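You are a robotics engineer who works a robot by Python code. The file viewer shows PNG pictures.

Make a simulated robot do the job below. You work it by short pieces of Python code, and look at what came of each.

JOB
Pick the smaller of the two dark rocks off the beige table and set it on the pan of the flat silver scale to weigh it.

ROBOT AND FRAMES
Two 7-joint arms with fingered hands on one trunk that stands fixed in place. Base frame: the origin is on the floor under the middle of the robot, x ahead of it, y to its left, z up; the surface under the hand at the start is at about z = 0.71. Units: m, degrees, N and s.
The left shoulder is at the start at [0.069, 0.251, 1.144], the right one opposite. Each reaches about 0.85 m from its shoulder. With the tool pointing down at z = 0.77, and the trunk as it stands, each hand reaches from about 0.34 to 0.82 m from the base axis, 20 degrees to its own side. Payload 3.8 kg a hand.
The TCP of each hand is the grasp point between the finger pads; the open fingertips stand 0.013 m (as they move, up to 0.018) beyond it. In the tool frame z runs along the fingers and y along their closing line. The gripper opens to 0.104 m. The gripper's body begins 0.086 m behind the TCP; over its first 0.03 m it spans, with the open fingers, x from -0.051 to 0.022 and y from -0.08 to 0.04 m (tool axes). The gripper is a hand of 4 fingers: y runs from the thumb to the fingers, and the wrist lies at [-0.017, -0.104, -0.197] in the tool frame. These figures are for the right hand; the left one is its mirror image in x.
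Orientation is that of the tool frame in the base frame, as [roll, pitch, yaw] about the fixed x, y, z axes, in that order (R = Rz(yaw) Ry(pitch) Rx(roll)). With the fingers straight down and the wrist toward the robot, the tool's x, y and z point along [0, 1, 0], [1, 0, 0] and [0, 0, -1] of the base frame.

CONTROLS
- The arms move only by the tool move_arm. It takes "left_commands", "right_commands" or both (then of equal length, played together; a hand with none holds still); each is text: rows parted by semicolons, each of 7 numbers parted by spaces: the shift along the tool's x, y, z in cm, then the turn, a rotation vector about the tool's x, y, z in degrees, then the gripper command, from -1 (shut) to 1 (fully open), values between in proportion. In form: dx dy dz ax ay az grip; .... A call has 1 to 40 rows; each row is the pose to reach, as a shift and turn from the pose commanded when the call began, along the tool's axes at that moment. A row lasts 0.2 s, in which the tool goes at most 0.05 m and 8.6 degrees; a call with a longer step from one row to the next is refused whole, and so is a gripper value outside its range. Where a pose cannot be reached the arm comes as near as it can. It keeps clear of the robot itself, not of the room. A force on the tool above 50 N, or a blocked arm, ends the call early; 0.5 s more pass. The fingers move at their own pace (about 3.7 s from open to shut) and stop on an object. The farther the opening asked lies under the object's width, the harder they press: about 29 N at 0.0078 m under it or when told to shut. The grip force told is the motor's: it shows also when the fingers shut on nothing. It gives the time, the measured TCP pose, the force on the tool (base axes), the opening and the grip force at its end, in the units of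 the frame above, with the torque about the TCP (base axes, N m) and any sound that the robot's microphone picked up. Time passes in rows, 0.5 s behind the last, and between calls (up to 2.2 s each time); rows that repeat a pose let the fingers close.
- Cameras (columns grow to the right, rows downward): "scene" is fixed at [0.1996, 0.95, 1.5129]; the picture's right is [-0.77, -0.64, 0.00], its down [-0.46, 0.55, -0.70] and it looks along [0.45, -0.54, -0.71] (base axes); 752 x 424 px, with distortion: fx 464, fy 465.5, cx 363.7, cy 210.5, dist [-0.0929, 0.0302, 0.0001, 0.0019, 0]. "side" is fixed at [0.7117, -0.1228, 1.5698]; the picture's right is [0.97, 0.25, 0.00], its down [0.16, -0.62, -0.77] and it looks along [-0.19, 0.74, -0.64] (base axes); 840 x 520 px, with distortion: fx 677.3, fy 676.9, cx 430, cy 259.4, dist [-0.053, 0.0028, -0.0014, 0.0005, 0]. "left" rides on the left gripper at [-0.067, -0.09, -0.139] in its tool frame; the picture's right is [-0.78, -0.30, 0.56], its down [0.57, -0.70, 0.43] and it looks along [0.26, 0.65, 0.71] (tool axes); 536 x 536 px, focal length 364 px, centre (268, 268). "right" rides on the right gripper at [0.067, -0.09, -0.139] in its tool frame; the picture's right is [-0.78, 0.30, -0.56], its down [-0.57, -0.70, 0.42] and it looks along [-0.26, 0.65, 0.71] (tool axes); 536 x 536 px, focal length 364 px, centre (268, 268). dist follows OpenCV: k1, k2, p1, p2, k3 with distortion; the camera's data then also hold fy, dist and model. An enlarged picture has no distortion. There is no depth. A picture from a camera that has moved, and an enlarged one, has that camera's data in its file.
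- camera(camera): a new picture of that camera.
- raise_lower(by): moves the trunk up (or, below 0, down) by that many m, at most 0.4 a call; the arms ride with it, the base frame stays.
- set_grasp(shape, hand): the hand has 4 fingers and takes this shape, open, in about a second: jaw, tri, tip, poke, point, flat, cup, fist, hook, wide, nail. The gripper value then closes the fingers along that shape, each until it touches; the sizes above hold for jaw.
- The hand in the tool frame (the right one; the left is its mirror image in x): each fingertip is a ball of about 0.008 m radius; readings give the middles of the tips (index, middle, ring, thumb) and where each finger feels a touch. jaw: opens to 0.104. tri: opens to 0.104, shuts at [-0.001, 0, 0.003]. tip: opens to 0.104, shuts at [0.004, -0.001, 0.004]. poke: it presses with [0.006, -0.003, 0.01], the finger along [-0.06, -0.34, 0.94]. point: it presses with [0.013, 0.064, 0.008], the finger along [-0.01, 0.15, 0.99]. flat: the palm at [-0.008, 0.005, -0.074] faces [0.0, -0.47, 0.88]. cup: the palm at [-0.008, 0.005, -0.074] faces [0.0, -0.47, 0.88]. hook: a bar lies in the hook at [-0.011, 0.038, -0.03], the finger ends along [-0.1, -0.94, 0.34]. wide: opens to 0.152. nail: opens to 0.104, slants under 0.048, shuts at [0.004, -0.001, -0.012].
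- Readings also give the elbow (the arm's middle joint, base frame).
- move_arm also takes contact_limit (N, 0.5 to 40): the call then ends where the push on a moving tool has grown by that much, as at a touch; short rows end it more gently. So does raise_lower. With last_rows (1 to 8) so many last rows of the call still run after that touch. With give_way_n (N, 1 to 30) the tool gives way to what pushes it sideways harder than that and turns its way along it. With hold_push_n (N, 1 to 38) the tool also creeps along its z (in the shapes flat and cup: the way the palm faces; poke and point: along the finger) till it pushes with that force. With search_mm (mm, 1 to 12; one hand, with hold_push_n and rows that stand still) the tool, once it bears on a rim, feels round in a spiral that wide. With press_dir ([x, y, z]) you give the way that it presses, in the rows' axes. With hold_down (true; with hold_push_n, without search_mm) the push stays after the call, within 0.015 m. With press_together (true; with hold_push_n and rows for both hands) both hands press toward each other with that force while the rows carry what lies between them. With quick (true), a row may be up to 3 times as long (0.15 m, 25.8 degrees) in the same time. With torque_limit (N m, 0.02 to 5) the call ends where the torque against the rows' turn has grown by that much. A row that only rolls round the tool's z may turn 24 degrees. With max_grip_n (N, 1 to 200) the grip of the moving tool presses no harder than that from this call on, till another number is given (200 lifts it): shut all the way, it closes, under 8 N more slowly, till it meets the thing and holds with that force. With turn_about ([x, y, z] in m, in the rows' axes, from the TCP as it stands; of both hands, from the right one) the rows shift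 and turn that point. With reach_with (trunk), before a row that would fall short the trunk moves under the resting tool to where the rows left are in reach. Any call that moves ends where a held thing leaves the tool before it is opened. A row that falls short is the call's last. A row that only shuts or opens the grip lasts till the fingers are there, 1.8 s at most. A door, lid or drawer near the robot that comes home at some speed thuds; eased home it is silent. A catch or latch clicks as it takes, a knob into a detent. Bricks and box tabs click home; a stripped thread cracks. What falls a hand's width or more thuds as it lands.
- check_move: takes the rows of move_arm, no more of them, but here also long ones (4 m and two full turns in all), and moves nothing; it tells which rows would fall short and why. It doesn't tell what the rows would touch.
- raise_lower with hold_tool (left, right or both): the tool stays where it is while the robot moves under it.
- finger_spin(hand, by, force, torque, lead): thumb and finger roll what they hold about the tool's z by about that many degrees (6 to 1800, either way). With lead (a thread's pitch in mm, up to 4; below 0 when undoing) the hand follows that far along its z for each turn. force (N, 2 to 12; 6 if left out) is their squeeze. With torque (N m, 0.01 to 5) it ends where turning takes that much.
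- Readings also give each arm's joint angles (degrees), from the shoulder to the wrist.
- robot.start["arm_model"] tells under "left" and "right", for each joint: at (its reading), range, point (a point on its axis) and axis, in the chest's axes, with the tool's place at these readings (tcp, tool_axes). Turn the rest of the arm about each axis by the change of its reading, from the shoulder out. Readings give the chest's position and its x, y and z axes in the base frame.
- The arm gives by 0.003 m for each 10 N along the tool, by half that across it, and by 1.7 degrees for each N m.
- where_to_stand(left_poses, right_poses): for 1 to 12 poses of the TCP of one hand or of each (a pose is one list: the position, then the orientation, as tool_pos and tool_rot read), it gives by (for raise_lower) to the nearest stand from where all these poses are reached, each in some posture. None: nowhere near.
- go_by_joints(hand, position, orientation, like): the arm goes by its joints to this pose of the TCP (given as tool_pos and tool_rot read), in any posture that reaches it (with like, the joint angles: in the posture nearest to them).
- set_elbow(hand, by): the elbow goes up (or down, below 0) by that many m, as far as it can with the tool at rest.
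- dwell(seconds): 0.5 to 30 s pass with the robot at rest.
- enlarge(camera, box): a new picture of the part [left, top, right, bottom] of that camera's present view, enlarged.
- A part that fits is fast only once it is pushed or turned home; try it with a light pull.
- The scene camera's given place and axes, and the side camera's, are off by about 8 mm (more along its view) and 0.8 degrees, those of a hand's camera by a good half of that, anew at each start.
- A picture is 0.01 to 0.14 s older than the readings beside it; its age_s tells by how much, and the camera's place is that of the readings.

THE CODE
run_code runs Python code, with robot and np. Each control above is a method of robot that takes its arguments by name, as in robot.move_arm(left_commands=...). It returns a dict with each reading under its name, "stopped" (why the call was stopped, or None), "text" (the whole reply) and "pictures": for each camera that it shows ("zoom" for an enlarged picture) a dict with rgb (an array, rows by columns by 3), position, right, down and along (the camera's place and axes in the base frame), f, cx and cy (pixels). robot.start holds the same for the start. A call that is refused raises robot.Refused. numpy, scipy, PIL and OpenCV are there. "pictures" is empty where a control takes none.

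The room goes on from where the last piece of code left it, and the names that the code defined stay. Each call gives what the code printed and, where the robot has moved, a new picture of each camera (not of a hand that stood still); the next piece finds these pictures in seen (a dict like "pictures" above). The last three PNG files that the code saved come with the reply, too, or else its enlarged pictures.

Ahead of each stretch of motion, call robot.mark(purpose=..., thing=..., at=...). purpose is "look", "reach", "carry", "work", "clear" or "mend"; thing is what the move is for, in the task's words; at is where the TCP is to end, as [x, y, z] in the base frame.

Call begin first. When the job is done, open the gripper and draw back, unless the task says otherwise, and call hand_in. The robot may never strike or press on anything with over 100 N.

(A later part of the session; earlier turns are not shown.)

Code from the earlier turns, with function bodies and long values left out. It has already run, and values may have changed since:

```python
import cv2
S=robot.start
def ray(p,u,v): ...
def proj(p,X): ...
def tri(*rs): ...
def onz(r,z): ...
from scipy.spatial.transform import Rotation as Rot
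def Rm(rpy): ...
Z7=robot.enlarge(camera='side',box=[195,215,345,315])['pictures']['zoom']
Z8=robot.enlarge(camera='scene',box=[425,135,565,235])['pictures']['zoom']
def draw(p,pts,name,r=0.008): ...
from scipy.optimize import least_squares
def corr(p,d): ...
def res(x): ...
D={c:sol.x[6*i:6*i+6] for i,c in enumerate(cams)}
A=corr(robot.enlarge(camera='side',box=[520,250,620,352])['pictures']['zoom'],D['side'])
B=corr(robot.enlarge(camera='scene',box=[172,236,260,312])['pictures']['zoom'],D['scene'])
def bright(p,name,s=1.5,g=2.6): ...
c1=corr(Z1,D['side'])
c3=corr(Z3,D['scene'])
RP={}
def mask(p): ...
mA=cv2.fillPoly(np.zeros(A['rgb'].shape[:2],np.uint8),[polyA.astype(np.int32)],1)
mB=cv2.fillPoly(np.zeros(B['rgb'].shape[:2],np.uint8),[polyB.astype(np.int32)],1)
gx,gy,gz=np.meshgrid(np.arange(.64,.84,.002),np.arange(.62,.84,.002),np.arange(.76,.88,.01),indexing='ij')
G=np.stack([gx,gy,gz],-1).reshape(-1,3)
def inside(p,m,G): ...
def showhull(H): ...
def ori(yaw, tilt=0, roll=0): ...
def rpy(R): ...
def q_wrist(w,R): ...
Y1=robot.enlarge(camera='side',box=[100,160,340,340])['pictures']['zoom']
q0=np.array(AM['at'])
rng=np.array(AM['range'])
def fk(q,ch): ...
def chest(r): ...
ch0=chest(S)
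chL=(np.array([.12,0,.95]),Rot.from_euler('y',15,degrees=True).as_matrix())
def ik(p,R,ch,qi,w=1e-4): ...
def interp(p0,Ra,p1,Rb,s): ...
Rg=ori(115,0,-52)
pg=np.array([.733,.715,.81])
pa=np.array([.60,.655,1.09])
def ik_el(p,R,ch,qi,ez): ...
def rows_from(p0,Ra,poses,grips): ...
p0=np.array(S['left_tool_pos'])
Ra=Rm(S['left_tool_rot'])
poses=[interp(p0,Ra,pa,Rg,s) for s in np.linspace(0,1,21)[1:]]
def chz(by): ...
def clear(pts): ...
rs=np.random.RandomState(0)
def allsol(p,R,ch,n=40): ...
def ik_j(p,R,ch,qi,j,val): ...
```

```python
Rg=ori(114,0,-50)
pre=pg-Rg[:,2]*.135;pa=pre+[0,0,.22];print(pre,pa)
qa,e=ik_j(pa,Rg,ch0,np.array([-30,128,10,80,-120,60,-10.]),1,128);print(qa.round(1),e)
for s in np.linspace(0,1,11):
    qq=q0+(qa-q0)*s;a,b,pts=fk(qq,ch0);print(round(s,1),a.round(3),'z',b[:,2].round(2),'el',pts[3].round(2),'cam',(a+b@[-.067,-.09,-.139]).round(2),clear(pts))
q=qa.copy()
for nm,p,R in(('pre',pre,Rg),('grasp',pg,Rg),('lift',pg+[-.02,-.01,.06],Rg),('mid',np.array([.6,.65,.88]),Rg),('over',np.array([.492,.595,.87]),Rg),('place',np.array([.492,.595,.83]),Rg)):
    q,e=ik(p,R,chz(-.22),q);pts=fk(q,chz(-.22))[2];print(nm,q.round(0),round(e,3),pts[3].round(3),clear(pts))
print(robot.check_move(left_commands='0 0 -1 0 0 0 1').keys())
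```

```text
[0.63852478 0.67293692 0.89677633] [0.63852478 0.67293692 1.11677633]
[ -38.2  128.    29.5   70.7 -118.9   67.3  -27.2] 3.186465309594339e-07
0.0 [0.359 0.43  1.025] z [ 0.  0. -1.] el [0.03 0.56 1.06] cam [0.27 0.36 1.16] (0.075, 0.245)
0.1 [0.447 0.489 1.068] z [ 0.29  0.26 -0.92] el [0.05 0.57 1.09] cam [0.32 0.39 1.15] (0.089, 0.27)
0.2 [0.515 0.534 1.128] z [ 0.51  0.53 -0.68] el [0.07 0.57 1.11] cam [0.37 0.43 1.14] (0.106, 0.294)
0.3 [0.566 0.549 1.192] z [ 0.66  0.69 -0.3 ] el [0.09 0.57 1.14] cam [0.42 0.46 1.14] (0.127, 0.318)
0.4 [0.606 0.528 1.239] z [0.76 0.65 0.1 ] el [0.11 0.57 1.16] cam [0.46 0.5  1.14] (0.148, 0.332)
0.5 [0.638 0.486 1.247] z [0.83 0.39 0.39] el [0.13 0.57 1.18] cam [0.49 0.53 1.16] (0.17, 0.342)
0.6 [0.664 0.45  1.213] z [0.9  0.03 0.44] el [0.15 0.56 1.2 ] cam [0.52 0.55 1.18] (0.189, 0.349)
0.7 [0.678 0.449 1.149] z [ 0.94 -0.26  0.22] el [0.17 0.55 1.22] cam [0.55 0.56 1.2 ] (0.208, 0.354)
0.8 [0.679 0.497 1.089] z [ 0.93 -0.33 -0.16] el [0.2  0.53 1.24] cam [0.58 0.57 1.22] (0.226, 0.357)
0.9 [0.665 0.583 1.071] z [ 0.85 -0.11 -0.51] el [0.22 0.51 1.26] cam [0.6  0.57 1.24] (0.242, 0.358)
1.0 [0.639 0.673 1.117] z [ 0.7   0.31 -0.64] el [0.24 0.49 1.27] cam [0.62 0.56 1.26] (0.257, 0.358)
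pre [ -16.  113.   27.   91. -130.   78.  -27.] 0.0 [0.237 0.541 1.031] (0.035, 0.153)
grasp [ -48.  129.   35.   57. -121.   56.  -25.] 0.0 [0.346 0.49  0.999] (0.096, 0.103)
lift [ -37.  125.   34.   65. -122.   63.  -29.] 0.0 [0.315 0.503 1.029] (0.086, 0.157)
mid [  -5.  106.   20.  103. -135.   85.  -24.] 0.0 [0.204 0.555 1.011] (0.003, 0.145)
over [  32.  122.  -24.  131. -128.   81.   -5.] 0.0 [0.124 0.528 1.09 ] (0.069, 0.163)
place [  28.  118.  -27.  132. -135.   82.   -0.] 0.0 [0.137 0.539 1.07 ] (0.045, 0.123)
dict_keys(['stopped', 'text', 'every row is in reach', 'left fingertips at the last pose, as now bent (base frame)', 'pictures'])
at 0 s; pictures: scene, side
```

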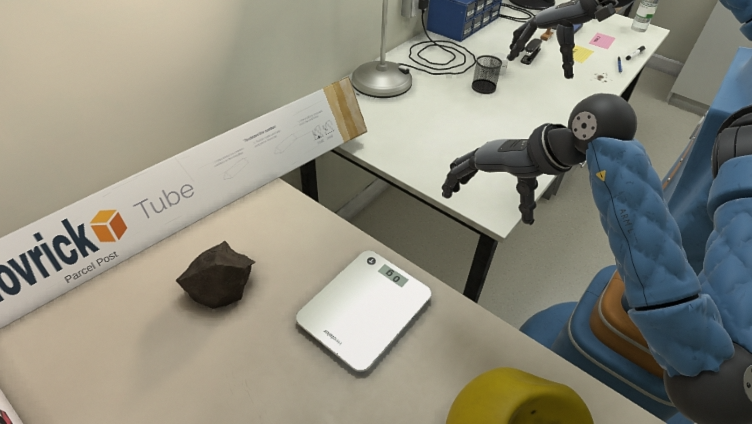

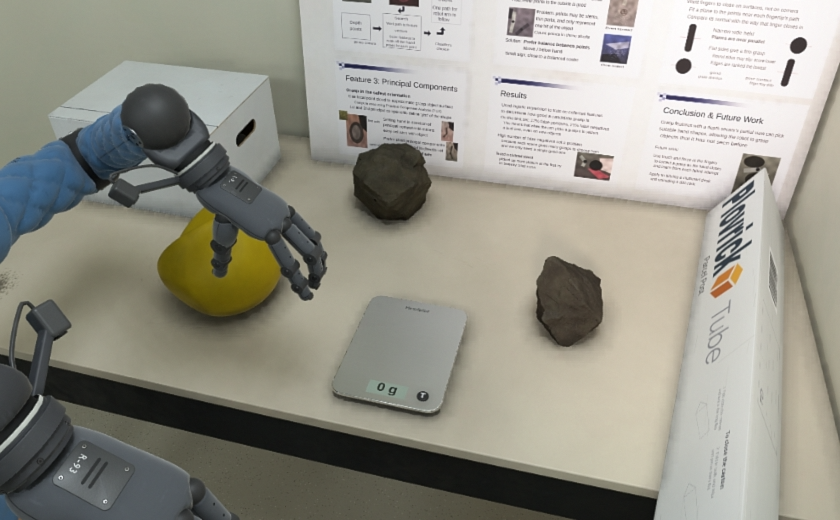

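```python
pa=np.array([.638,.673,1.125])
qa,e=ik_j(pa,Rg,ch0,np.array([-30,140,0,80,-100,50,-10.]),1,141);print(qa.round(1),e)
def rep(r):
    print({k:r[k] for k in r if k.startswith('left_') or k in('stopped','clock','chest position','right_tool_pos','sound','trunk travel left (down, up)')})
robot.mark(purpose='reach',thing='the smaller dark rock',at=[float(a) for a in pa])
r=robot.set_grasp(shape='wide',hand='left');rep(r)
r=robot.go_by_joints(hand='left',position=[float(a) for a in pa],orientation=rpy(Rg),like=[float(a) for a in qa]);print(r['text'])
```

```text
[ -31.8  141.     5.2   70.4 -101.5   54.   -22.7] 1.392793836140531e-07
{'stopped': None, 'clock': 0.9, 'left_tool_pos': [0.3623, 0.4326, 1.0228], 'left_tool_rot': [-179.9, 0.1, 90.0], 'left_wrist_force': [0.2, -0.7, 0.6], 'left_moment': [-0.01, 0.01, 0.0], 'left_width': 0.1497, 'left_finger_force': 0.0, 'left_shape': 'wide', 'left_fingertips': [[-0.0149, 0.0812, -0.0127], [0.0105, 0.0827, -0.0117], [0.0367, 0.0794, -0.0128], [-0.001, -0.0824, -0.0127]], 'left_joint angles': [-28.5, 69.3, 65.7, 137.4, 79.8, -88.7, 28.0], 'left_elbow': [0.0301, 0.5673, 1.0637], 'right_tool_pos': [0.46, 0.0726, 1.0736], 'trunk travel left (down, up)': [-0.296, 0.46], 'chest position': [0.0527, 0.0009, 1.1456]}
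clock: 6.6
left_tool_pos: [0.6371, 0.6729, 1.1254]
left_tool_rot: [-179.9, 50.0, -155.9]
left_wrist_force: [0.4, 0.2, 0.6]
left_moment: [0.0, -0.01, 0.0]
left_width: 0.1507
left_finger_force: 0.0
left_shape: wide
left_fingertips: [[-0.0147, 0.0823, -0.0157], [0.0116, 0.0844, -0.013], [0.0373, 0.0838, -0.0177], [-0.0003, -0.0833, -0.0143]]
left_joint angles: [-30.1, 141.6, 3.7, 72.1, -101.2, 54.0, -21.7]
left_elbow: [0.2493, 0.4497, 1.3269]
right_tool_pos: [0.4599, 0.0725, 1.0737]
right_tool_rot: [-179.8, 0.1, 90.0]
right_wrist_force: [0.3, 0.1, 1.2]
right_moment: [-0.02, 0.04, 0.02]
right_width: 0.1036
right_finger_force: 0.0
right_shape: jaw
right_fingertips: [[0.0109, 0.0584, 0.0033], [-0.0105, 0.0593, 0.0042], [-0.0351, 0.0592, 0.0006], [-0.0003, -0.0599, 0.0009]]
right_joint angles: [124.7, 4.1, -92.6, 102.6, -100.4, 88.9, -81.2]
right_elbow: [0.3564, -0.2441, 1.2922]
trunk travel left (down, up): [-0.296, 0.46]
chest position: [0.0537, 0.0009, 1.1452]
chest axes: [[0.9908, -0.0002, -0.1354], [0.0, 1.0, -0.0015], [0.1354, 0.0015, 0.9908]]
at 7 s; pictures: scene, left, side
```

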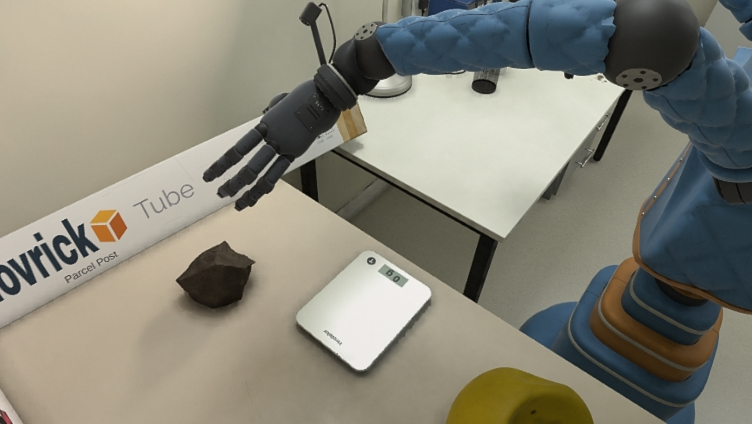

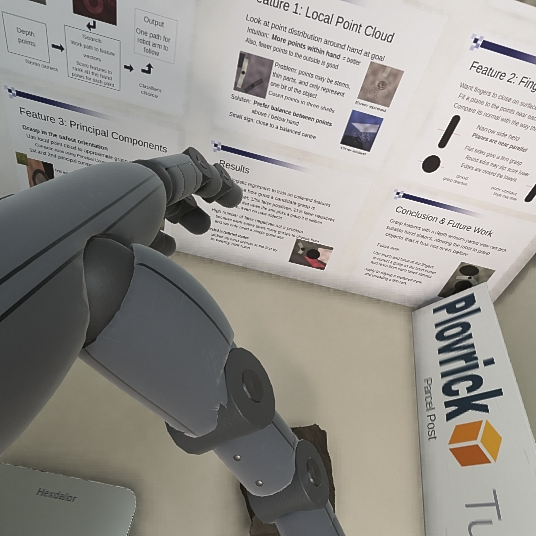

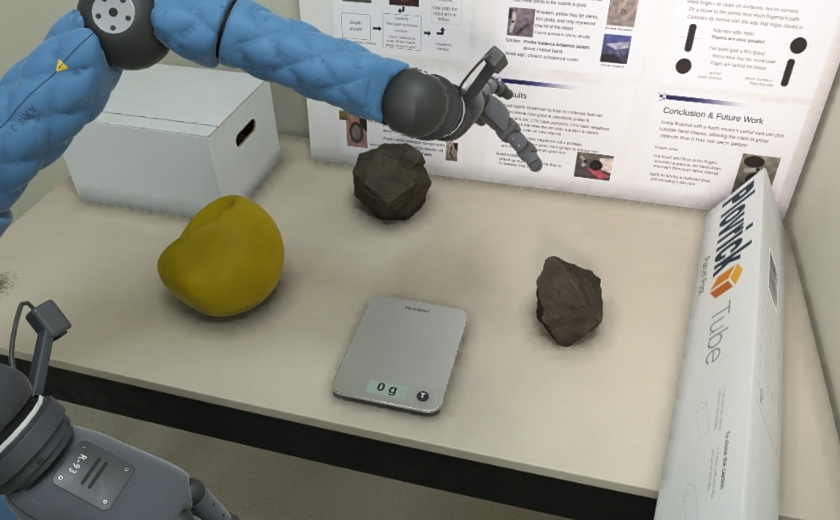

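```python
L1=seen['left'];r1=r;seen1=seen
L1z=robot.enlarge(camera='left',box=[220,400,356,536])['pictures']['zoom']
robot.mark(purpose='reach',thing='the smaller dark rock',at=[.638,.673,.905])
r=robot.raise_lower(by=-.22);print(r['text'])
```

```text
clock: 9.9
left_tool_pos: [0.6362, 0.6718, 0.9058]
left_tool_rot: [179.9, 49.8, -155.8]
left_wrist_force: [-0.5, 0.0, 0.0]
left_moment: [-0.04, -0.02, -0.01]
left_width: 0.1507
left_finger_force: 0.1
left_shape: wide
left_fingertips: [[-0.0147, 0.0823, -0.0157], [0.0116, 0.0844, -0.013], [0.0373, 0.0838, -0.0177], [-0.0003, -0.0833, -0.0143]]
left_joint angles: [5.4, 137.4, -9.1, 94.9, -110.6, 56.6, -14.0]
left_elbow: [0.2524, 0.4706, 1.1355]
right_tool_pos: [0.4597, 0.0717, 0.8543]
right_tool_rot: [-179.8, 0.2, 90.1]
right_wrist_force: [0.1, 0.2, 1.0]
right_moment: [0.01, 0.01, 0.02]
right_width: 0.1036
right_finger_force: 0.1
right_shape: jaw
right_fingertips: [[0.0109, 0.0584, 0.0033], [-0.0105, 0.0593, 0.0042], [-0.0349, 0.0593, 0.0], [-0.0003, -0.0599, 0.0009]]
right_joint angles: [135.6, 1.0, -81.7, 114.8, -98.8, 102.7, -68.3]
right_elbow: [0.4531, -0.2263, 1.0525]
trunk travel left (down, up): [-0.076, 0.68]
chest position: [0.1443, 0.0013, 0.9248]
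chest axes: [[0.9267, -0.0006, -0.3758], [0.0, 1.0, -0.0016], [0.3758, 0.0015, 0.9267]]
at 10 s; pictures: scene, right, left, side, 292_zoom.png
```

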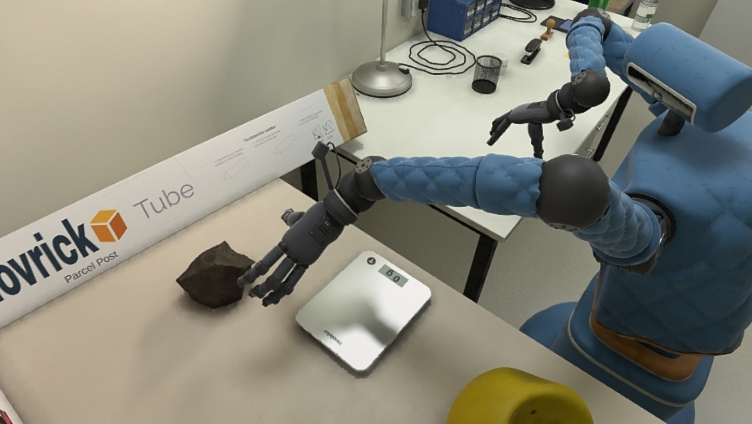

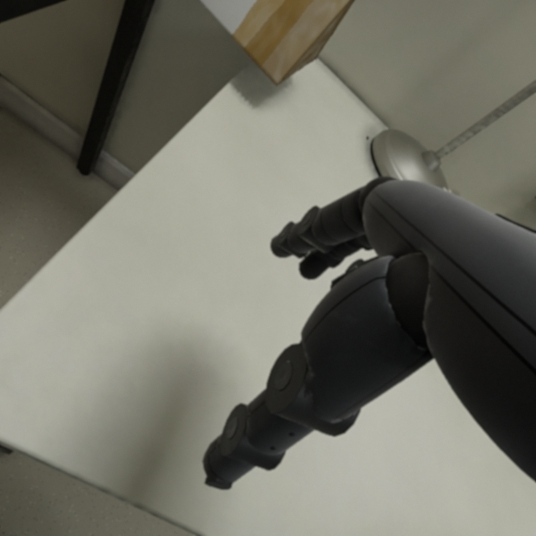

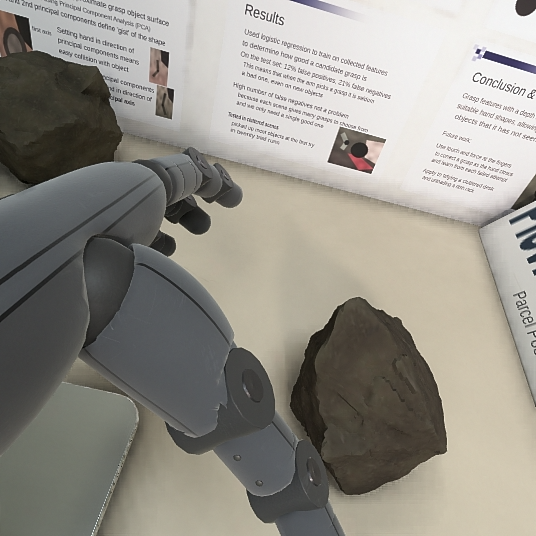

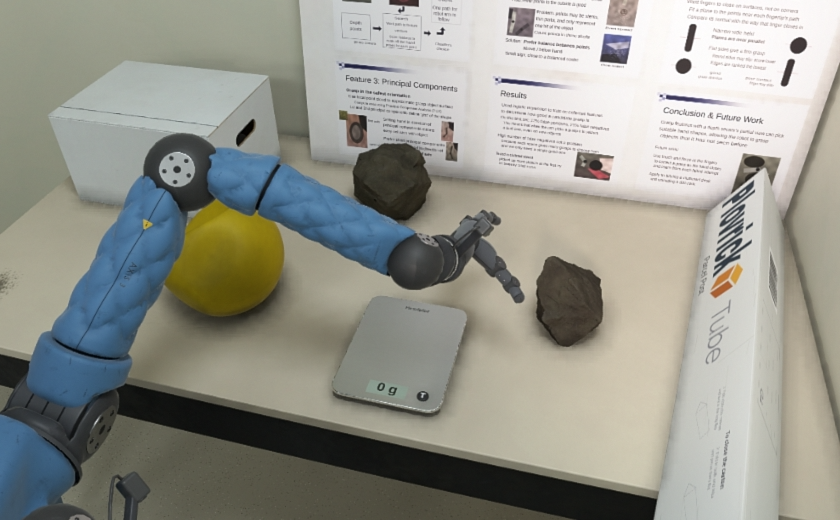

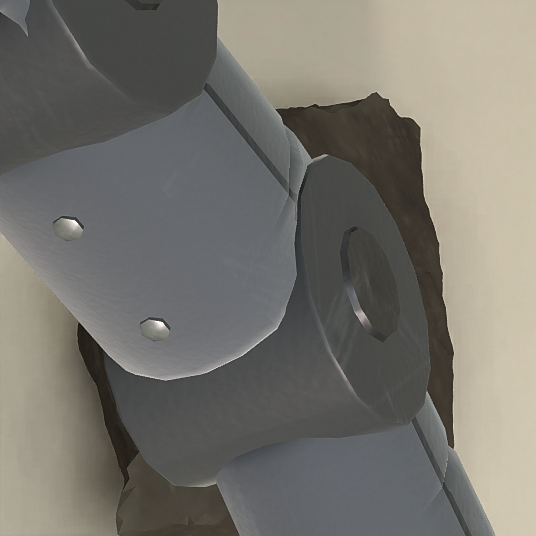

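```python
r2=r;seen2=seen;L2=seen['left']
Craw=robot.enlarge(camera='left',box=[262,288,478,504])['pictures']['zoom']
ic=bright(Craw,'c.png',2,2.8)
for n,X in RP.items():print(n,(proj(Craw,X)[0]*2).round(0))
H1=corr(robot.enlarge(camera='scene',box=[170,170,390,320])['pictures']['zoom'],D['scene'])
H2=corr(robot.enlarge(camera='side',box=[420,200,620,350])['pictures']['zoom'],D['side'])
def tips(r):return np.array(r['left_tool_pos'])+np.array(r['left_fingertips'])@Rm(r['left_tool_rot']).T
draw(H1,tips(r),'a.png');draw(H2,tips(r),'b.png')
```

```text
fartip [470.  97.]
rfar [737. 255.]
lcorner [257. 408.]
lnear [311. 864.]
apex [854. 705.]
cr1 [772. 557.]
cr2 [720. 353.]
cr3 [615. 481.]
n [547. 852.]
lbot [141. 582.]
e [684. 202.]
e2 [606. 160.]
w [734. 316.]
at 10 s; pictures: c.png, a.png, b.png
```

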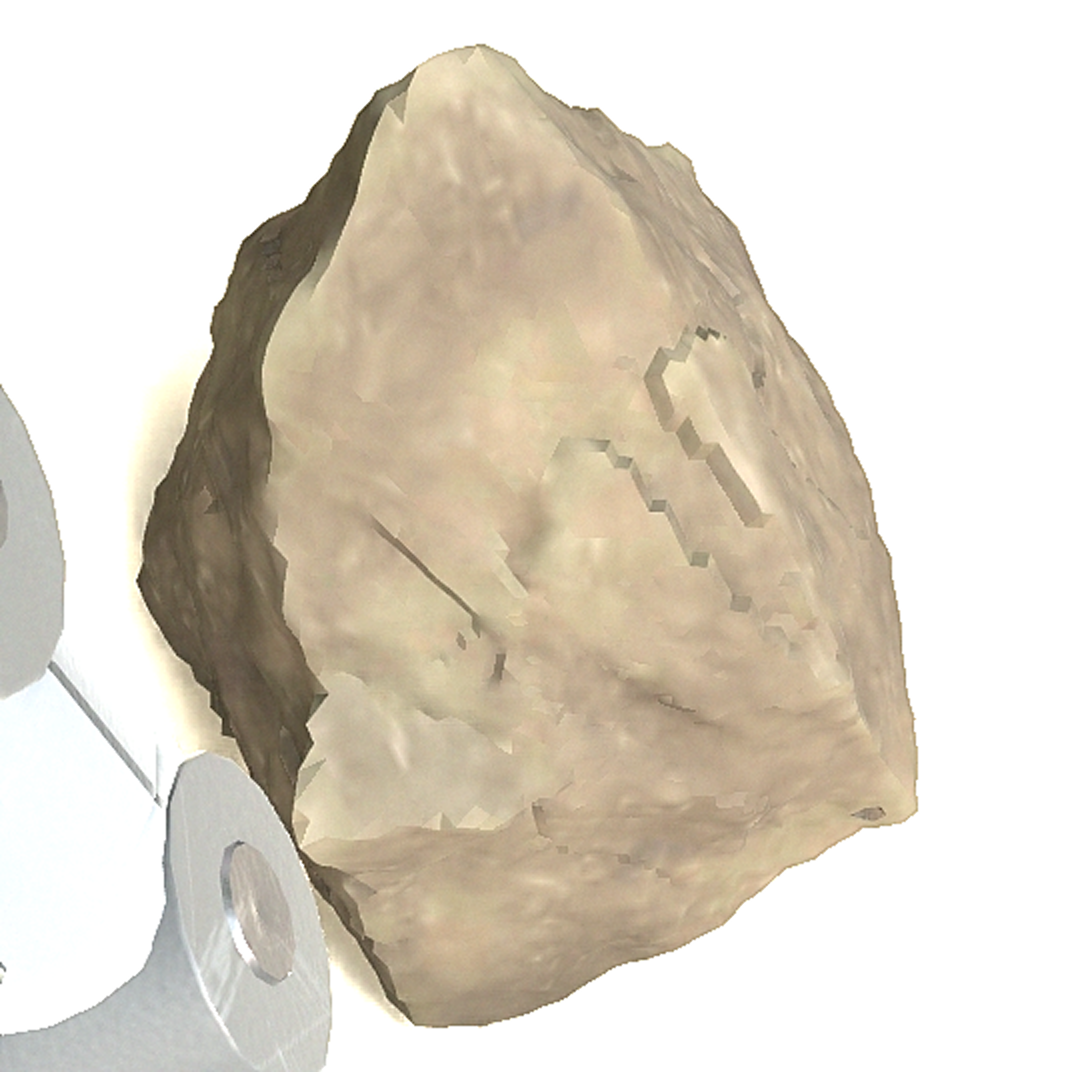

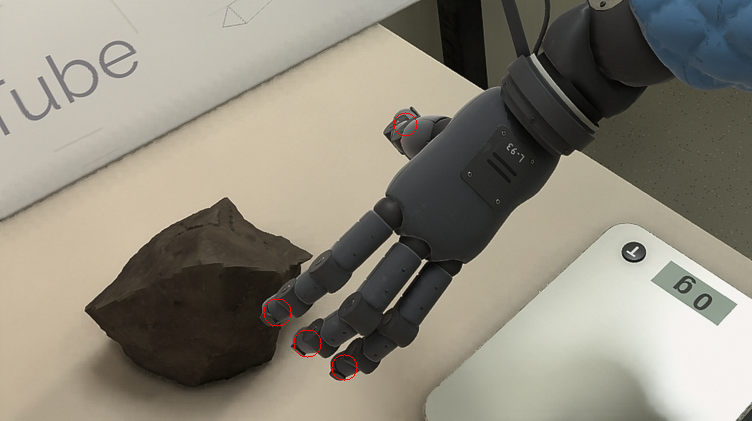

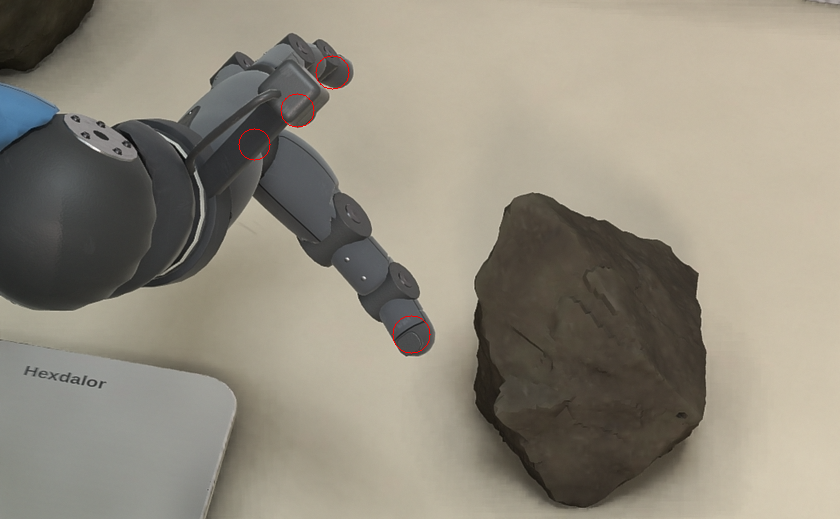

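```python
F3={'cr1':((762,522),(682,310),(832,102)),'cr2':((708,333),(658,208),(750,166)),'cr3':((603,443),(583,275),(882,180)),'lnear':((300,842),(415,522),(1197,283)),
'lbot':((138,580),(370,480),(1037,690)),'crack':((374,518),(455,340),None),'hole':((868,814),(826,535),None),'rnear':((916,808),(872,543),None),'n':((540,806),(575,503),None),
'd1':((625,859),(657,565),None),'d0':((563,850),(598,553),None),'spot':((668,700),(643,433),None),'fartip':((478,48),(497,47),(765,303)),'notch':((398,108),(445,80),(850,315)),
'ln':((325,695),(440,460),None),'ntl':((412,1022),(545,722),None),'nt':((490,1024),(612,738),None),'patch':((270,245),None,(890,493)),'tri':((212,505),None,(1037,505)),
's1':((700,559),(649,338),(877,104)),'s2':((657,505),(621,307),(877,128)),'s3':((740,602),(672,361),(872,86)),'k':((498,668),(541,425),None),'lb2':((225,730),(432,590),None)}
def rays(n,C):
    c,a,b=F3[n];rs=[ray(C,c[0]/2,c[1]/2)]
    if a:rs.append(ray(A,a[0]/1.5,a[1]/1.5))
    if b:rs.append(ray(B,b[0]/2,b[1]/2))
    return rs
def tri_(rs):
    M=[np.eye(3)-np.outer(d,d) for o,d in rs];X=np.linalg.solve(sum(M),sum(m@o for m,(o,d) in zip(M,rs)));return X,np.concatenate([m@(X-o) for m,(o,d) in zip(M,rs)])
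def f(d):
    C=corr(Craw,d);return np.r_[d[:3]/.004,d[3:]/np.radians(.4),np.concatenate([tri_(rays(n,C))[1] for n in F3 if n not in('nt','ntl')])/.0006]
s=least_squares(f,np.zeros(6),loss='soft_l1',x_scale=.01);print(s.x[:3],np.degrees(s.x[3:]));C=corr(Craw,s.x);DL2=s.x
Q={}
for n in F3:
    Q[n],e=tri(*rays(n,C));print(n,Q[n],e)
polyC=np.array([(480,44),(515,60),(545,92),(600,109),(645,145),(672,143),(692,162),(700,190),(738,230),(770,310),(825,385),(865,475),(890,555),(915,720),(917,808),(885,824),(790,868),(725,922),(615,966),(555,1003),(490,1025),(412,1023),(350,920),(295,845),(260,785),(222,730),(138,580),(152,490),(185,430),(213,345),(212,315),(243,238),(305,203),(375,95),(420,65)])/2
mC=cv2.fillPoly(np.zeros(C['rgb'].shape[:2],np.uint8),[polyC.astype(np.int32)],1)
H=(inside(A,mA,G)&inside(B,mB,G)&inside(C,mC,G)).reshape(gx.shape)
RP={**{k:RP[k] for k in('rfar','apex','w')},**Q};showhull(H)
```

```text
[ 0.00366061 -0.00312389 -0.00272555] [ 0.14887769  0.30653821 -0.03639411]
cr1 [0.7439 0.6919 0.8564] [0.0002, 0.0001, 0.0001]
cr2 [0.7361 0.7128 0.8648] [0.0003, 0.0001, 0.0001]
cr3 [0.7232 0.6976 0.8569] [0.0002, 0.0003, 0.0]
lnear [0.6971 0.6597 0.8141] [0.0007, 0.0007, 0.0003]
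lbot [0.6847 0.7175 0.7666] [0.002, 0.0021, 0.0012]
crack [0.6993 0.6916 0.8382] [0.0, 0.0]
hole [0.7804 0.6795 0.8123] [0.0, 0.0]
rnear [0.7903 0.6832 0.809 ] [0.0003, 0.0003]
n [0.7284 0.6679 0.8196] [0.0006, 0.0006]
d1 [0.7473 0.6702 0.8042] [0.0003, 0.0003]
d0 [0.7354 0.6671 0.8085] [0.0005, 0.0005]
spot [0.7401 0.6778 0.8338] [0.0001, 0.0001]
fartip [0.698  0.7354 0.8828] [0.0011, 0.0003, 0.0011]
notch [0.6886 0.7266 0.8783] [0.0004, 0.0003, 0.0006]
ln [0.7    0.6775 0.8167] [0.0002, 0.0002]
ntl [0.7304 0.6575 0.7657] [0.0002, 0.0002]
nt [0.7447 0.6611 0.7607] [0.0001, 0.0001]
patch [0.6841 0.7316 0.8391] [0.0002, 0.0002]
tri [0.6857 0.7068 0.8078] [0.0001, 0.0001]
s1 [0.738  0.6865 0.8532] [0.0015, 0.0008, 0.0017]
s2 [0.7315 0.691  0.8562] [0.0014, 0.0006, 0.0015]
s3 [0.7437 0.6834 0.8508] [0.0012, 0.0009, 0.0018]
k [0.7193 0.6798 0.8291] [0.0002, 0.0002]
lb2 [0.7025 0.6964 0.7602] [0.0003, 0.0003]
at 10 s; pictures: h.png
```

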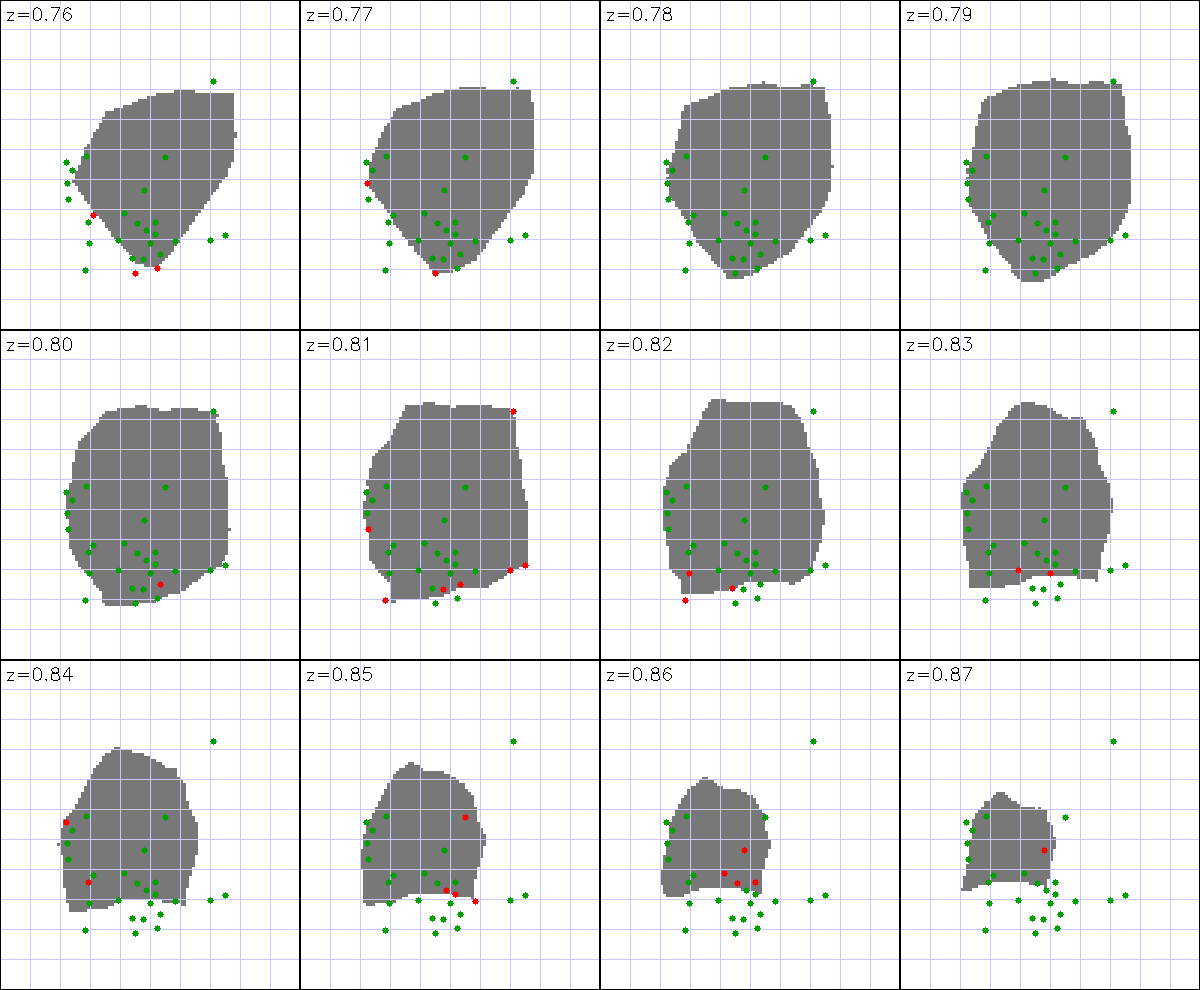

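```python
from scipy.spatial import ConvexHull,Delaunay
V=dict(RP);V['lc']=tri(ray(C,262/2,365/2),ray(A,371/1.5,240/1.5),ray(B,1060/2,347/2))[0];print(V['lc'])
V['b1']=np.array([.709,.7645,.762]);V['b2']=np.array([.73,.778,.772]);V['b3']=np.array([.755,.782,.775]);V['b4']=np.array([.775,.74,.762]);V['b5']=np.array([.787,.735,.80]);V['e2']=np.array([.731,.752,.855])
V['r1']=onz(ray(B,400,340),.787);print(V['r1'])
VV=np.array(list(V.values()));dl=Delaunay(VV);T=VV[dl.simplices];vol=np.abs(np.linalg.det(T[:,1:]-T[:,:1]))/6
com=(T.mean(1)*vol[:,None]).sum(0)/vol.sum();print('vol',vol.sum()*1e3,'com',com)
ch2=chest(r2);qn=np.array(r2['left_joint angles']);print(fk(qn,ch2)[0],r2['left_tool_pos'])
for roll in(-35,-40,-45,-50,-60):
  for p in([.733,.717,.812],):
    R=ori(107,0,roll);p=np.array(p);Lc=(VV-p)@R
    dp=(Lc-[.008,.005,-.074])@np.array([0,-.47,.88])
    o=np.argsort(dp)[:4]
    qq,e=ik(p,R,ch2,qn)
    print(roll,[(list(V)[i],Lc[i].round(3).tolist(),round(dp[i],3)) for i in o]);print('    q',qq.round(0),round(e,3),'lowest',(p+R@[.051,.06,.012]).round(3))
```

```text
[0.678  0.7    0.8534]
[0.7023 0.7492 0.787 ]
vol 0.7525339276666669 com [0.73269003 0.71832496 0.80722454]
[0.63371542 0.67082012 0.91041332] [0.6362, 0.6718, 0.9058]
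-35 [('fartip', [-0.018, 0.028, -0.074], np.float64(-0.011)), ('notch', [-0.006, 0.022, -0.077], np.float64(-0.011)), ('lc', [0.023, -0.0, -0.067], np.float64(0.009)), ('patch', [0.019, 0.028, -0.047], np.float64(0.013))]
    q [-34. 136.  13.  50. -86.  49. -54.] 0.0 lowest [0.682 0.764 0.773]
-40 [('notch', [-0.012, 0.022, -0.076], np.float64(-0.01)), ('fartip', [-0.024, 0.028, -0.072], np.float64(-0.009)), ('lc', [0.017, -0.0, -0.069], np.float64(0.007)), ('patch', [0.015, 0.028, -0.048], np.float64(0.012))]
    q [-31. 136.   8.  57. -93.  44. -43.] 0.0 lowest [0.685 0.765 0.77 ]
-45 [('notch', [-0.019, 0.022, -0.075], np.float64(-0.009)), ('fartip', [-0.03, 0.028, -0.07], np.float64(-0.007)), ('lc', [0.011, -0.0, -0.07], np.float64(0.006)), ('patch', [0.011, 0.028, -0.049], np.float64(0.011))]
    q [ -28.  136.    5.   62. -100.   41.  -31.] 0.0 lowest [0.689 0.766 0.767]
-50 [('notch', [-0.025, 0.022, -0.073], np.float64(-0.007)), ('fartip', [-0.036, 0.028, -0.067], np.float64(-0.005)), ('lc', [0.005, -0.0, -0.071], np.float64(0.005)), ('patch', [0.007, 0.028, -0.05], np.float64(0.01))]
    q [ -27.  136.    1.   66. -109.   38.  -17.] 0.0 lowest [0.693 0.767 0.765]
-60 [('notch', [-0.038, 0.022, -0.067], np.float64(-0.002)), ('fartip', [-0.047, 0.028, -0.06], np.float64(0.002)), ('lc', [-0.007, -0.0, -0.071], np.float64(0.005)), ('patch', [-0.002, 0.028, -0.05], np.float64(0.01))]
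    q [ -27.  132.    3.   72. -132.   40.    6.] 0.0 lowest [0.701 0.77  0.762]
at 10 s; pictures: none, as the robot has not moved
```

```python
def tray(p,u,v,r):
    o,d=ray(p,u,v);R=Rm(r['left_tool_rot']);return R.T@(o-np.array(r['left_tool_pos'])),R.T@d
c7=corr(Z7,D['side']);c8=corr(Z8,D['scene']);cy=corr(Y1,D['side'])
KI=tri(tray(c7,437,114,S),tray(H1,389,212,r2));KM=tri(tray(c7,498,55,S),tray(H1,413,248,r2));KR=tri(tray(cy,622,152,S),tray(H1,447,262,r2),tray(c8,290,118,S));print(KI,KM,KR)
print('thumb j2',tri(tray(H2,338,228,r2),tray(L2,222,400,r2)),'base',tri(tray(cy,430,166,S),tray(L2,108,290,r2)))
print('ridge',tri(ray(C,106,160),ray(B,400,340)),tri(ray(C,106,160),ray(B,430,330)),tri(ray(C,121,119),ray(B,437,280)))
V['r1']=tri(ray(C,106,160),ray(B,400,340))[0]
VV=np.array(list(V.values()));hull=ConvexHull(VV)
def sd(X):return (np.atleast_2d(X)@hull.equations[:,:3].T+hull.equations[:,3]).max(1)
TO=np.array(r2['left_fingertips']);TJ=np.array(S['left_fingertips']);TS=np.array([[-.007,.008,.004],[.011,.008,.004],[.03,.008,0],[0,-.009,.003]])
def evalg(p,R):
    palm=np.array([[x,y,-.074+.534*(y-.005)] for x in np.arange(-.02,.046,.005) for y in np.arange(-.04,.026,.005)])
    print(' palm',sd(p+palm@R.T).min().round(4),'knuckles',(sd(p+np.array([KI[0],KM[0],KR[0]])@R.T)-.0105).round(4),'open tips',(sd(p+TO@R.T)-.008).round(3),
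      'thumb link',(sd(p+np.linspace([0,-.04,-.088],[0,-.062,-.052],6)@R.T)-.016).min().round(3))
    out=[]
    for i in range(4):
        path=np.vstack([np.linspace(TO[i],TJ[i],40),np.linspace(TJ[i],TS[i],80)]);W=p+path@R.T;k=np.argmax(sd(W)<.008)
        n=hull.equations[np.argmax(W[k]@hull.equations[:,:3].T+hull.equations[:,3]),:3];print('   ',i,W[k].round(3),path[k].round(3),n.round(2));out.append(W[k])
    return np.array(out)
for roll,p in((-55,[.729,.716,.813]),(-60,[.730,.716,.813]),(-65,[.731,.716,.813])):
    R=ori(103,0,roll);print(roll,p,ik(np.array(p),R,ch2,qn)[0].round(0));W=evalg(np.array(p),R)
W=evalg(np.array([.730,.716,.813]),ori(103,0,-60))
draw(c3,W[:3],'a.png');draw(c1,W[3:],'b.png')
```

```text
(array([-0.0165,  0.0318, -0.0831]), [0.0008, 0.0008]) (array([ 0.0091,  0.0354, -0.0802]), [0.0003, 0.0003]) (array([ 0.033 ,  0.0282, -0.0808]), [0.0021, 0.001, 0.0012])
thumb j2 (array([-0.004, -0.04 , -0.048]), [0.0018, 0.0018]) base (array([-0.0146, -0.028 , -0.098 ]), [0.0003, 0.0003])
ridge (array([0.6915, 0.751 , 0.7963]), [0.0038, 0.0038]) (array([0.6867, 0.7443, 0.8021]), [0.0005, 0.0005]) (array([0.6823, 0.7389, 0.8302]), [0.0004, 0.0004])
-55 [0.729, 0.716, 0.813] [ -24.  132.    1.   72. -125.   36.   -6.]
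 palm 0.0033 knuckles [0.0136 0.0228 0.0322] open tips [0.031 0.031 0.033 0.028] thumb link 0.012
    0 [0.726 0.771 0.821] [-0.011  0.055  0.003] [-0.31  0.91  0.26]
    1 [0.713 0.771 0.802] [0.011 0.057 0.004] [-0.48  0.86  0.19]
    2 [0.698 0.765 0.785] [0.034 0.055 0.   ] [-0.55  0.83  0.04]
    3 [0.743 0.662 0.813] [-0.001 -0.056  0.001] [ 0.21 -0.96  0.19]
-60 [0.73, 0.716, 0.813] [ -24.  129.    3.   74. -137.   38.    5.]
 palm 0.0059 knuckles [0.0163 0.0237 0.0328] open tips [0.031 0.03  0.032 0.028] thumb link 0.01
    0 [0.726 0.771 0.821] [-0.011  0.055  0.003] [-0.31  0.91  0.26]
    1 [0.715 0.772 0.802] [0.011 0.058 0.004] [-0.48  0.86  0.19]
    2 [0.701 0.767 0.784] [0.034 0.056 0.   ] [-0.55  0.83  0.04]
    3 [0.744 0.662 0.813] [-0.001 -0.056  0.001] [ 0.21 -0.96  0.19]
-65 [0.731, 0.716, 0.813] [ -25.  127.    6.   76. -147.   41.   13.]
 palm 0.0082 knuckles [0.0186 0.0249 0.0328] open tips [0.031 0.029 0.03  0.028] thumb link 0.008
    0 [0.726 0.771 0.822] [-0.011  0.055  0.003] [-0.31  0.91  0.26]
    1 [0.717 0.773 0.802] [0.011 0.059 0.004] [-0.48  0.86  0.19]
    2 [0.704 0.77  0.782] [0.034 0.058 0.   ] [-0.55  0.83  0.04]
    3 [0.745 0.662 0.813] [-0.001 -0.056  0.001] [ 0.21 -0.96  0.19]
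 palm 0.0059 knuckles [0.0163 0.0237 0.0328] open tips [0.031 0.03  0.032 0.028] thumb link 0.01
    0 [0.726 0.771 0.821] [-0.011  0.055  0.003] [-0.31  0.91  0.26]
    1 [0.715 0.772 0.802] [0.011 0.058 0.004] [-0.48  0.86  0.19]
    2 [0.701 0.767 0.784] [0.034 0.056 0.   ] [-0.55  0.83  0.04]
    3 [0.744 0.662 0.813] [-0.001 -0.056  0.001] [ 0.21 -0.96  0.19]
at 10 s; pictures: a.png, b.png
```

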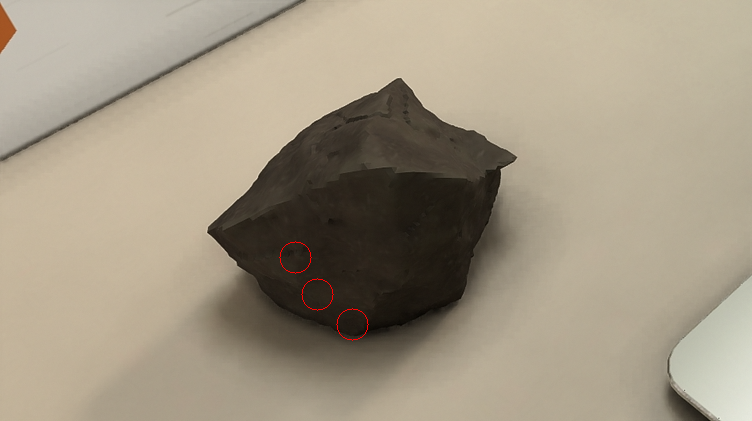

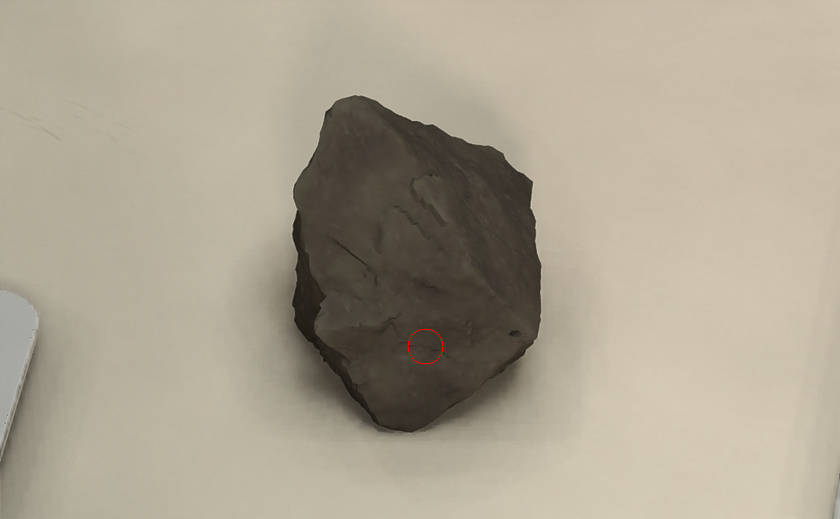

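```python
Rg=ori(104,0,-60);pg=np.array([.732,.7165,.812])
def cur(r):return np.array(r['left_tool_pos']),Rm(r['left_tool_rot'])
def ease(n):t=np.linspace(0,1,n+1)[1:];return t*t*(3-2*t)
def bez(ps,s):
    ps=np.array(ps,float)
    while len(ps)>1:ps=ps[:-1]*(1-s)+ps[1:]*s
    return ps[0]
p0,Ra=cur(r)
poses=[(bez([p0,pg-Rg[:,2]*.07,pg],s),interp(p0,Ra,pg,Rg,min(1,s/.7))[1]) for s in ease(12)]
cl=np.array([sd(p+TO@R.T)-.008 for p,R in poses]).min(0);print(cl)
cmd=rows_from(p0,Ra,poses,[1]*12);ck=robot.check_move(left_commands=cmd);print(ck['text'])
assert cl.min()>.015 and 'every row' in ck['text']
robot.mark(purpose='reach',thing='the smaller dark rock',at=[float(a) for a in pg])
r=robot.move_arm(left_commands=cmd);rep(r);r3=r
H3=robot.enlarge(camera='scene',box=[150,190,330,320])['pictures']['zoom']
H4=robot.enlarge(camera='side',box=[470,230,650,380])['pictures']['zoom']
```

```text
[0.03067825 0.02966507 0.03079007 0.02793674]
every row is in reach
left fingertips at the last pose, as now bent (base frame): [[0.709, 0.797, 0.832], [0.698, 0.795, 0.808], [0.682, 0.791, 0.788], [0.742, 0.634, 0.819]]
{'stopped': None, 'clock': 12.8, 'left_tool_pos': [0.7349, 0.7176, 0.8113], 'left_tool_rot': [-179.8, 60.1, -166.2], 'left_wrist_force': [-0.2, 0.1, -0.5], 'left_moment': [0.03, -0.01, 0.02], 'left_width': 0.1507, 'left_finger_force': 0.0, 'left_shape': 'wide', 'left_fingertips': [[-0.0147, 0.0823, -0.0157], [0.0116, 0.0844, -0.013], [0.0373, 0.0838, -0.0177], [-0.0003, -0.0833, -0.0143]], 'left_joint angles': [-24.4, 127.9, 6.3, 73.9, -136.5, 39.8, 2.3], 'left_elbow': [0.3236, 0.5047, 1.0375], 'right_tool_pos': [0.4601, 0.0729, 0.8526], 'trunk travel left (down, up)': [-0.076, 0.68], 'chest position': [0.1451, 0.0012, 0.9248]}
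at 13 s; pictures: scene, left, side, 300_zoom.png, 301_zoom.png
```

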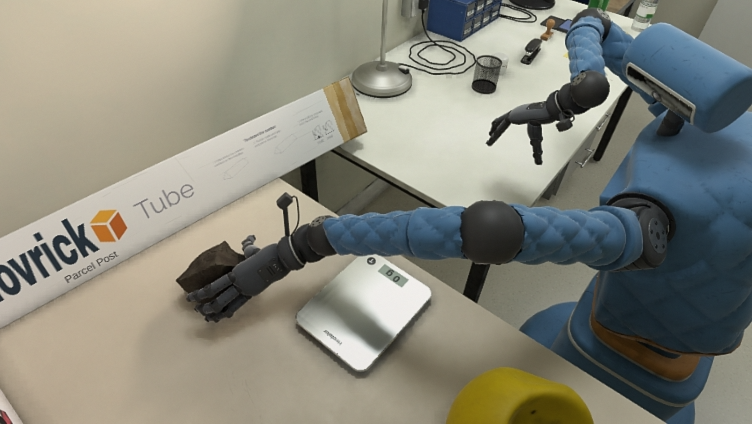

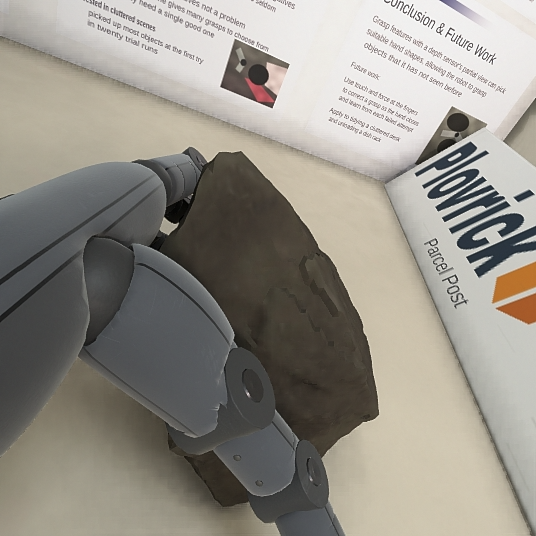

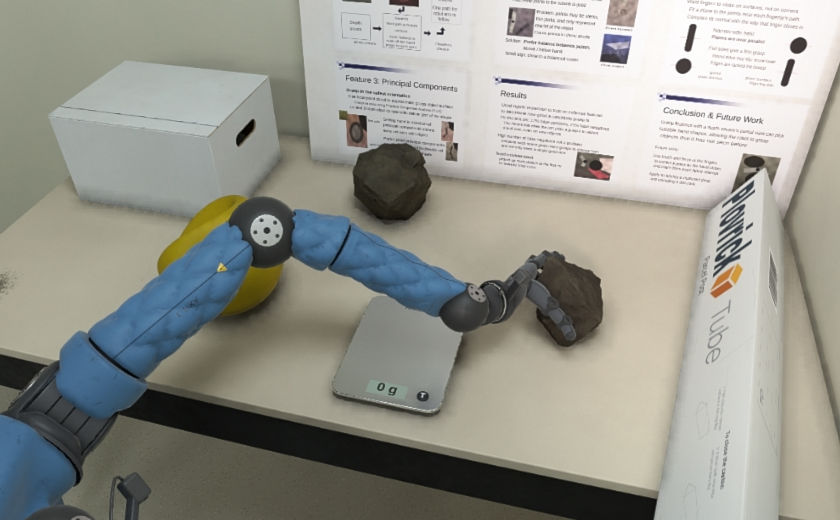

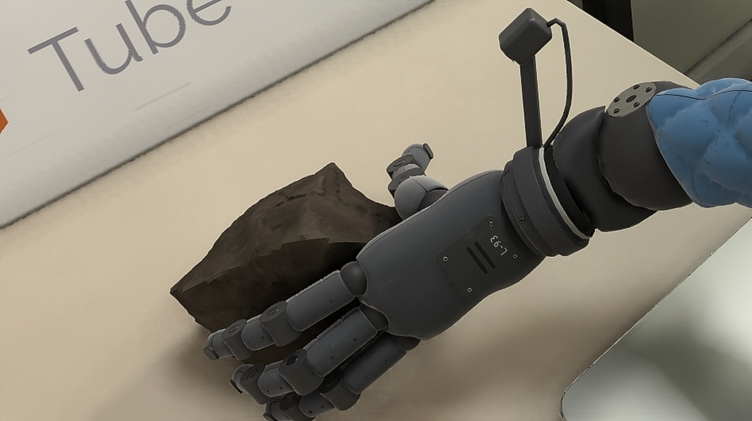

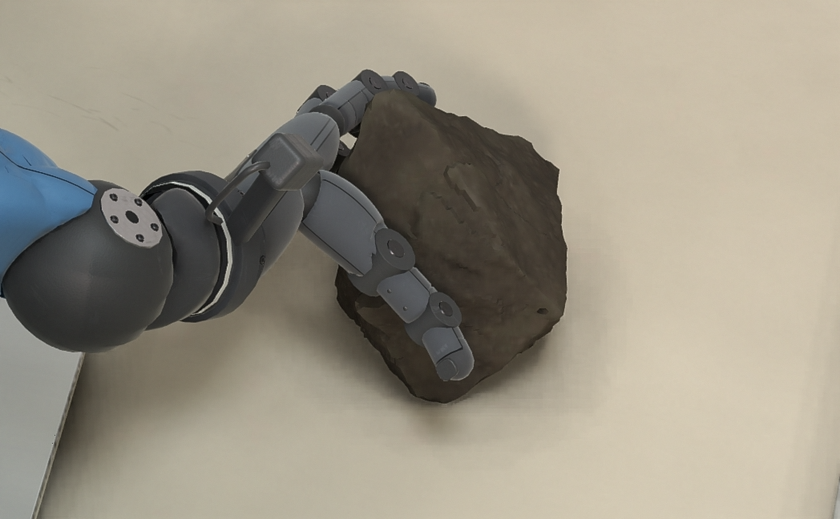

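```python
robot.mark(purpose='reach',thing='the smaller dark rock',at=r['left_tool_pos'])
r=robot.move_arm(left_commands='0 0 0 0 0 0 -1; 0 0 0 0 0 0 -1; 0 0 0 0 0 0 -1');print(r['text']);r4=r
H3=robot.enlarge(camera='scene',box=[150,200,330,330])['pictures']['zoom']
H4=robot.enlarge(camera='side',box=[470,230,650,380])['pictures']['zoom']
```

```text
clock: 16.2
left_tool_pos: [0.7341, 0.7172, 0.8129]
left_tool_rot: [-179.5, 60.0, -165.5]
left_wrist_force: [-1.4, 0.4, 4.0]
left_mean force: [-0.59, 0.56, 0.83]
left_moment: [-0.15, 0.06, 0.17]
left_width: 0.1026
left_finger_force: 29.2
left_shape: wide
left_fingertips: [[-0.0127, 0.0611, 0.0014], [0.0105, 0.0631, 0.0022], [0.0349, 0.058, 0.0015], [-0.0005, -0.0531, 0.0021]]
left_touch: [[-0.0125, 0.0562, 0.002], [0.0105, 0.0587, 0.0037], [0.0339, 0.0527, 0.0032], [0.003, -0.0432, -0.0179]]
left_joint angles: [-24.4, 128.1, 6.3, 73.8, -135.6, 40.0, 1.8]
left_elbow: [0.322, 0.5021, 1.038]
right_tool_pos: [0.46, 0.0728, 0.8525]
right_tool_rot: [179.9, -0.2, 90.2]
right_wrist_force: [0.0, -0.3, -0.2]
right_mean force: [-0.04, 0.09, 0.01]
right_moment: [0.03, -0.01, -0.01]
right_width: 0.1036
right_finger_force: 0.0
right_shape: jaw
right_fingertips: [[0.0109, 0.0584, 0.0033], [-0.0105, 0.0593, 0.0042], [-0.0349, 0.0593, 0.0], [-0.0003, -0.0599, 0.0009]]
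right_joint angles: [135.6, 1.1, -81.9, 114.9, -99.2, 102.5, -68.1]
right_elbow: [0.4512, -0.2254, 1.0506]
left joints allow a turn about the tool's z of: [20.0, -80.0]
trunk travel left (down, up): [-0.076, 0.68]
chest position: [0.1447, 0.001, 0.9249]
chest axes: [[0.9265, -0.0006, -0.3762], [0.0, 1.0, -0.0016], [0.3762, 0.0015, 0.9265]]
at 16 s; pictures: scene, left, side, 304_zoom.png, 305_zoom.png
```

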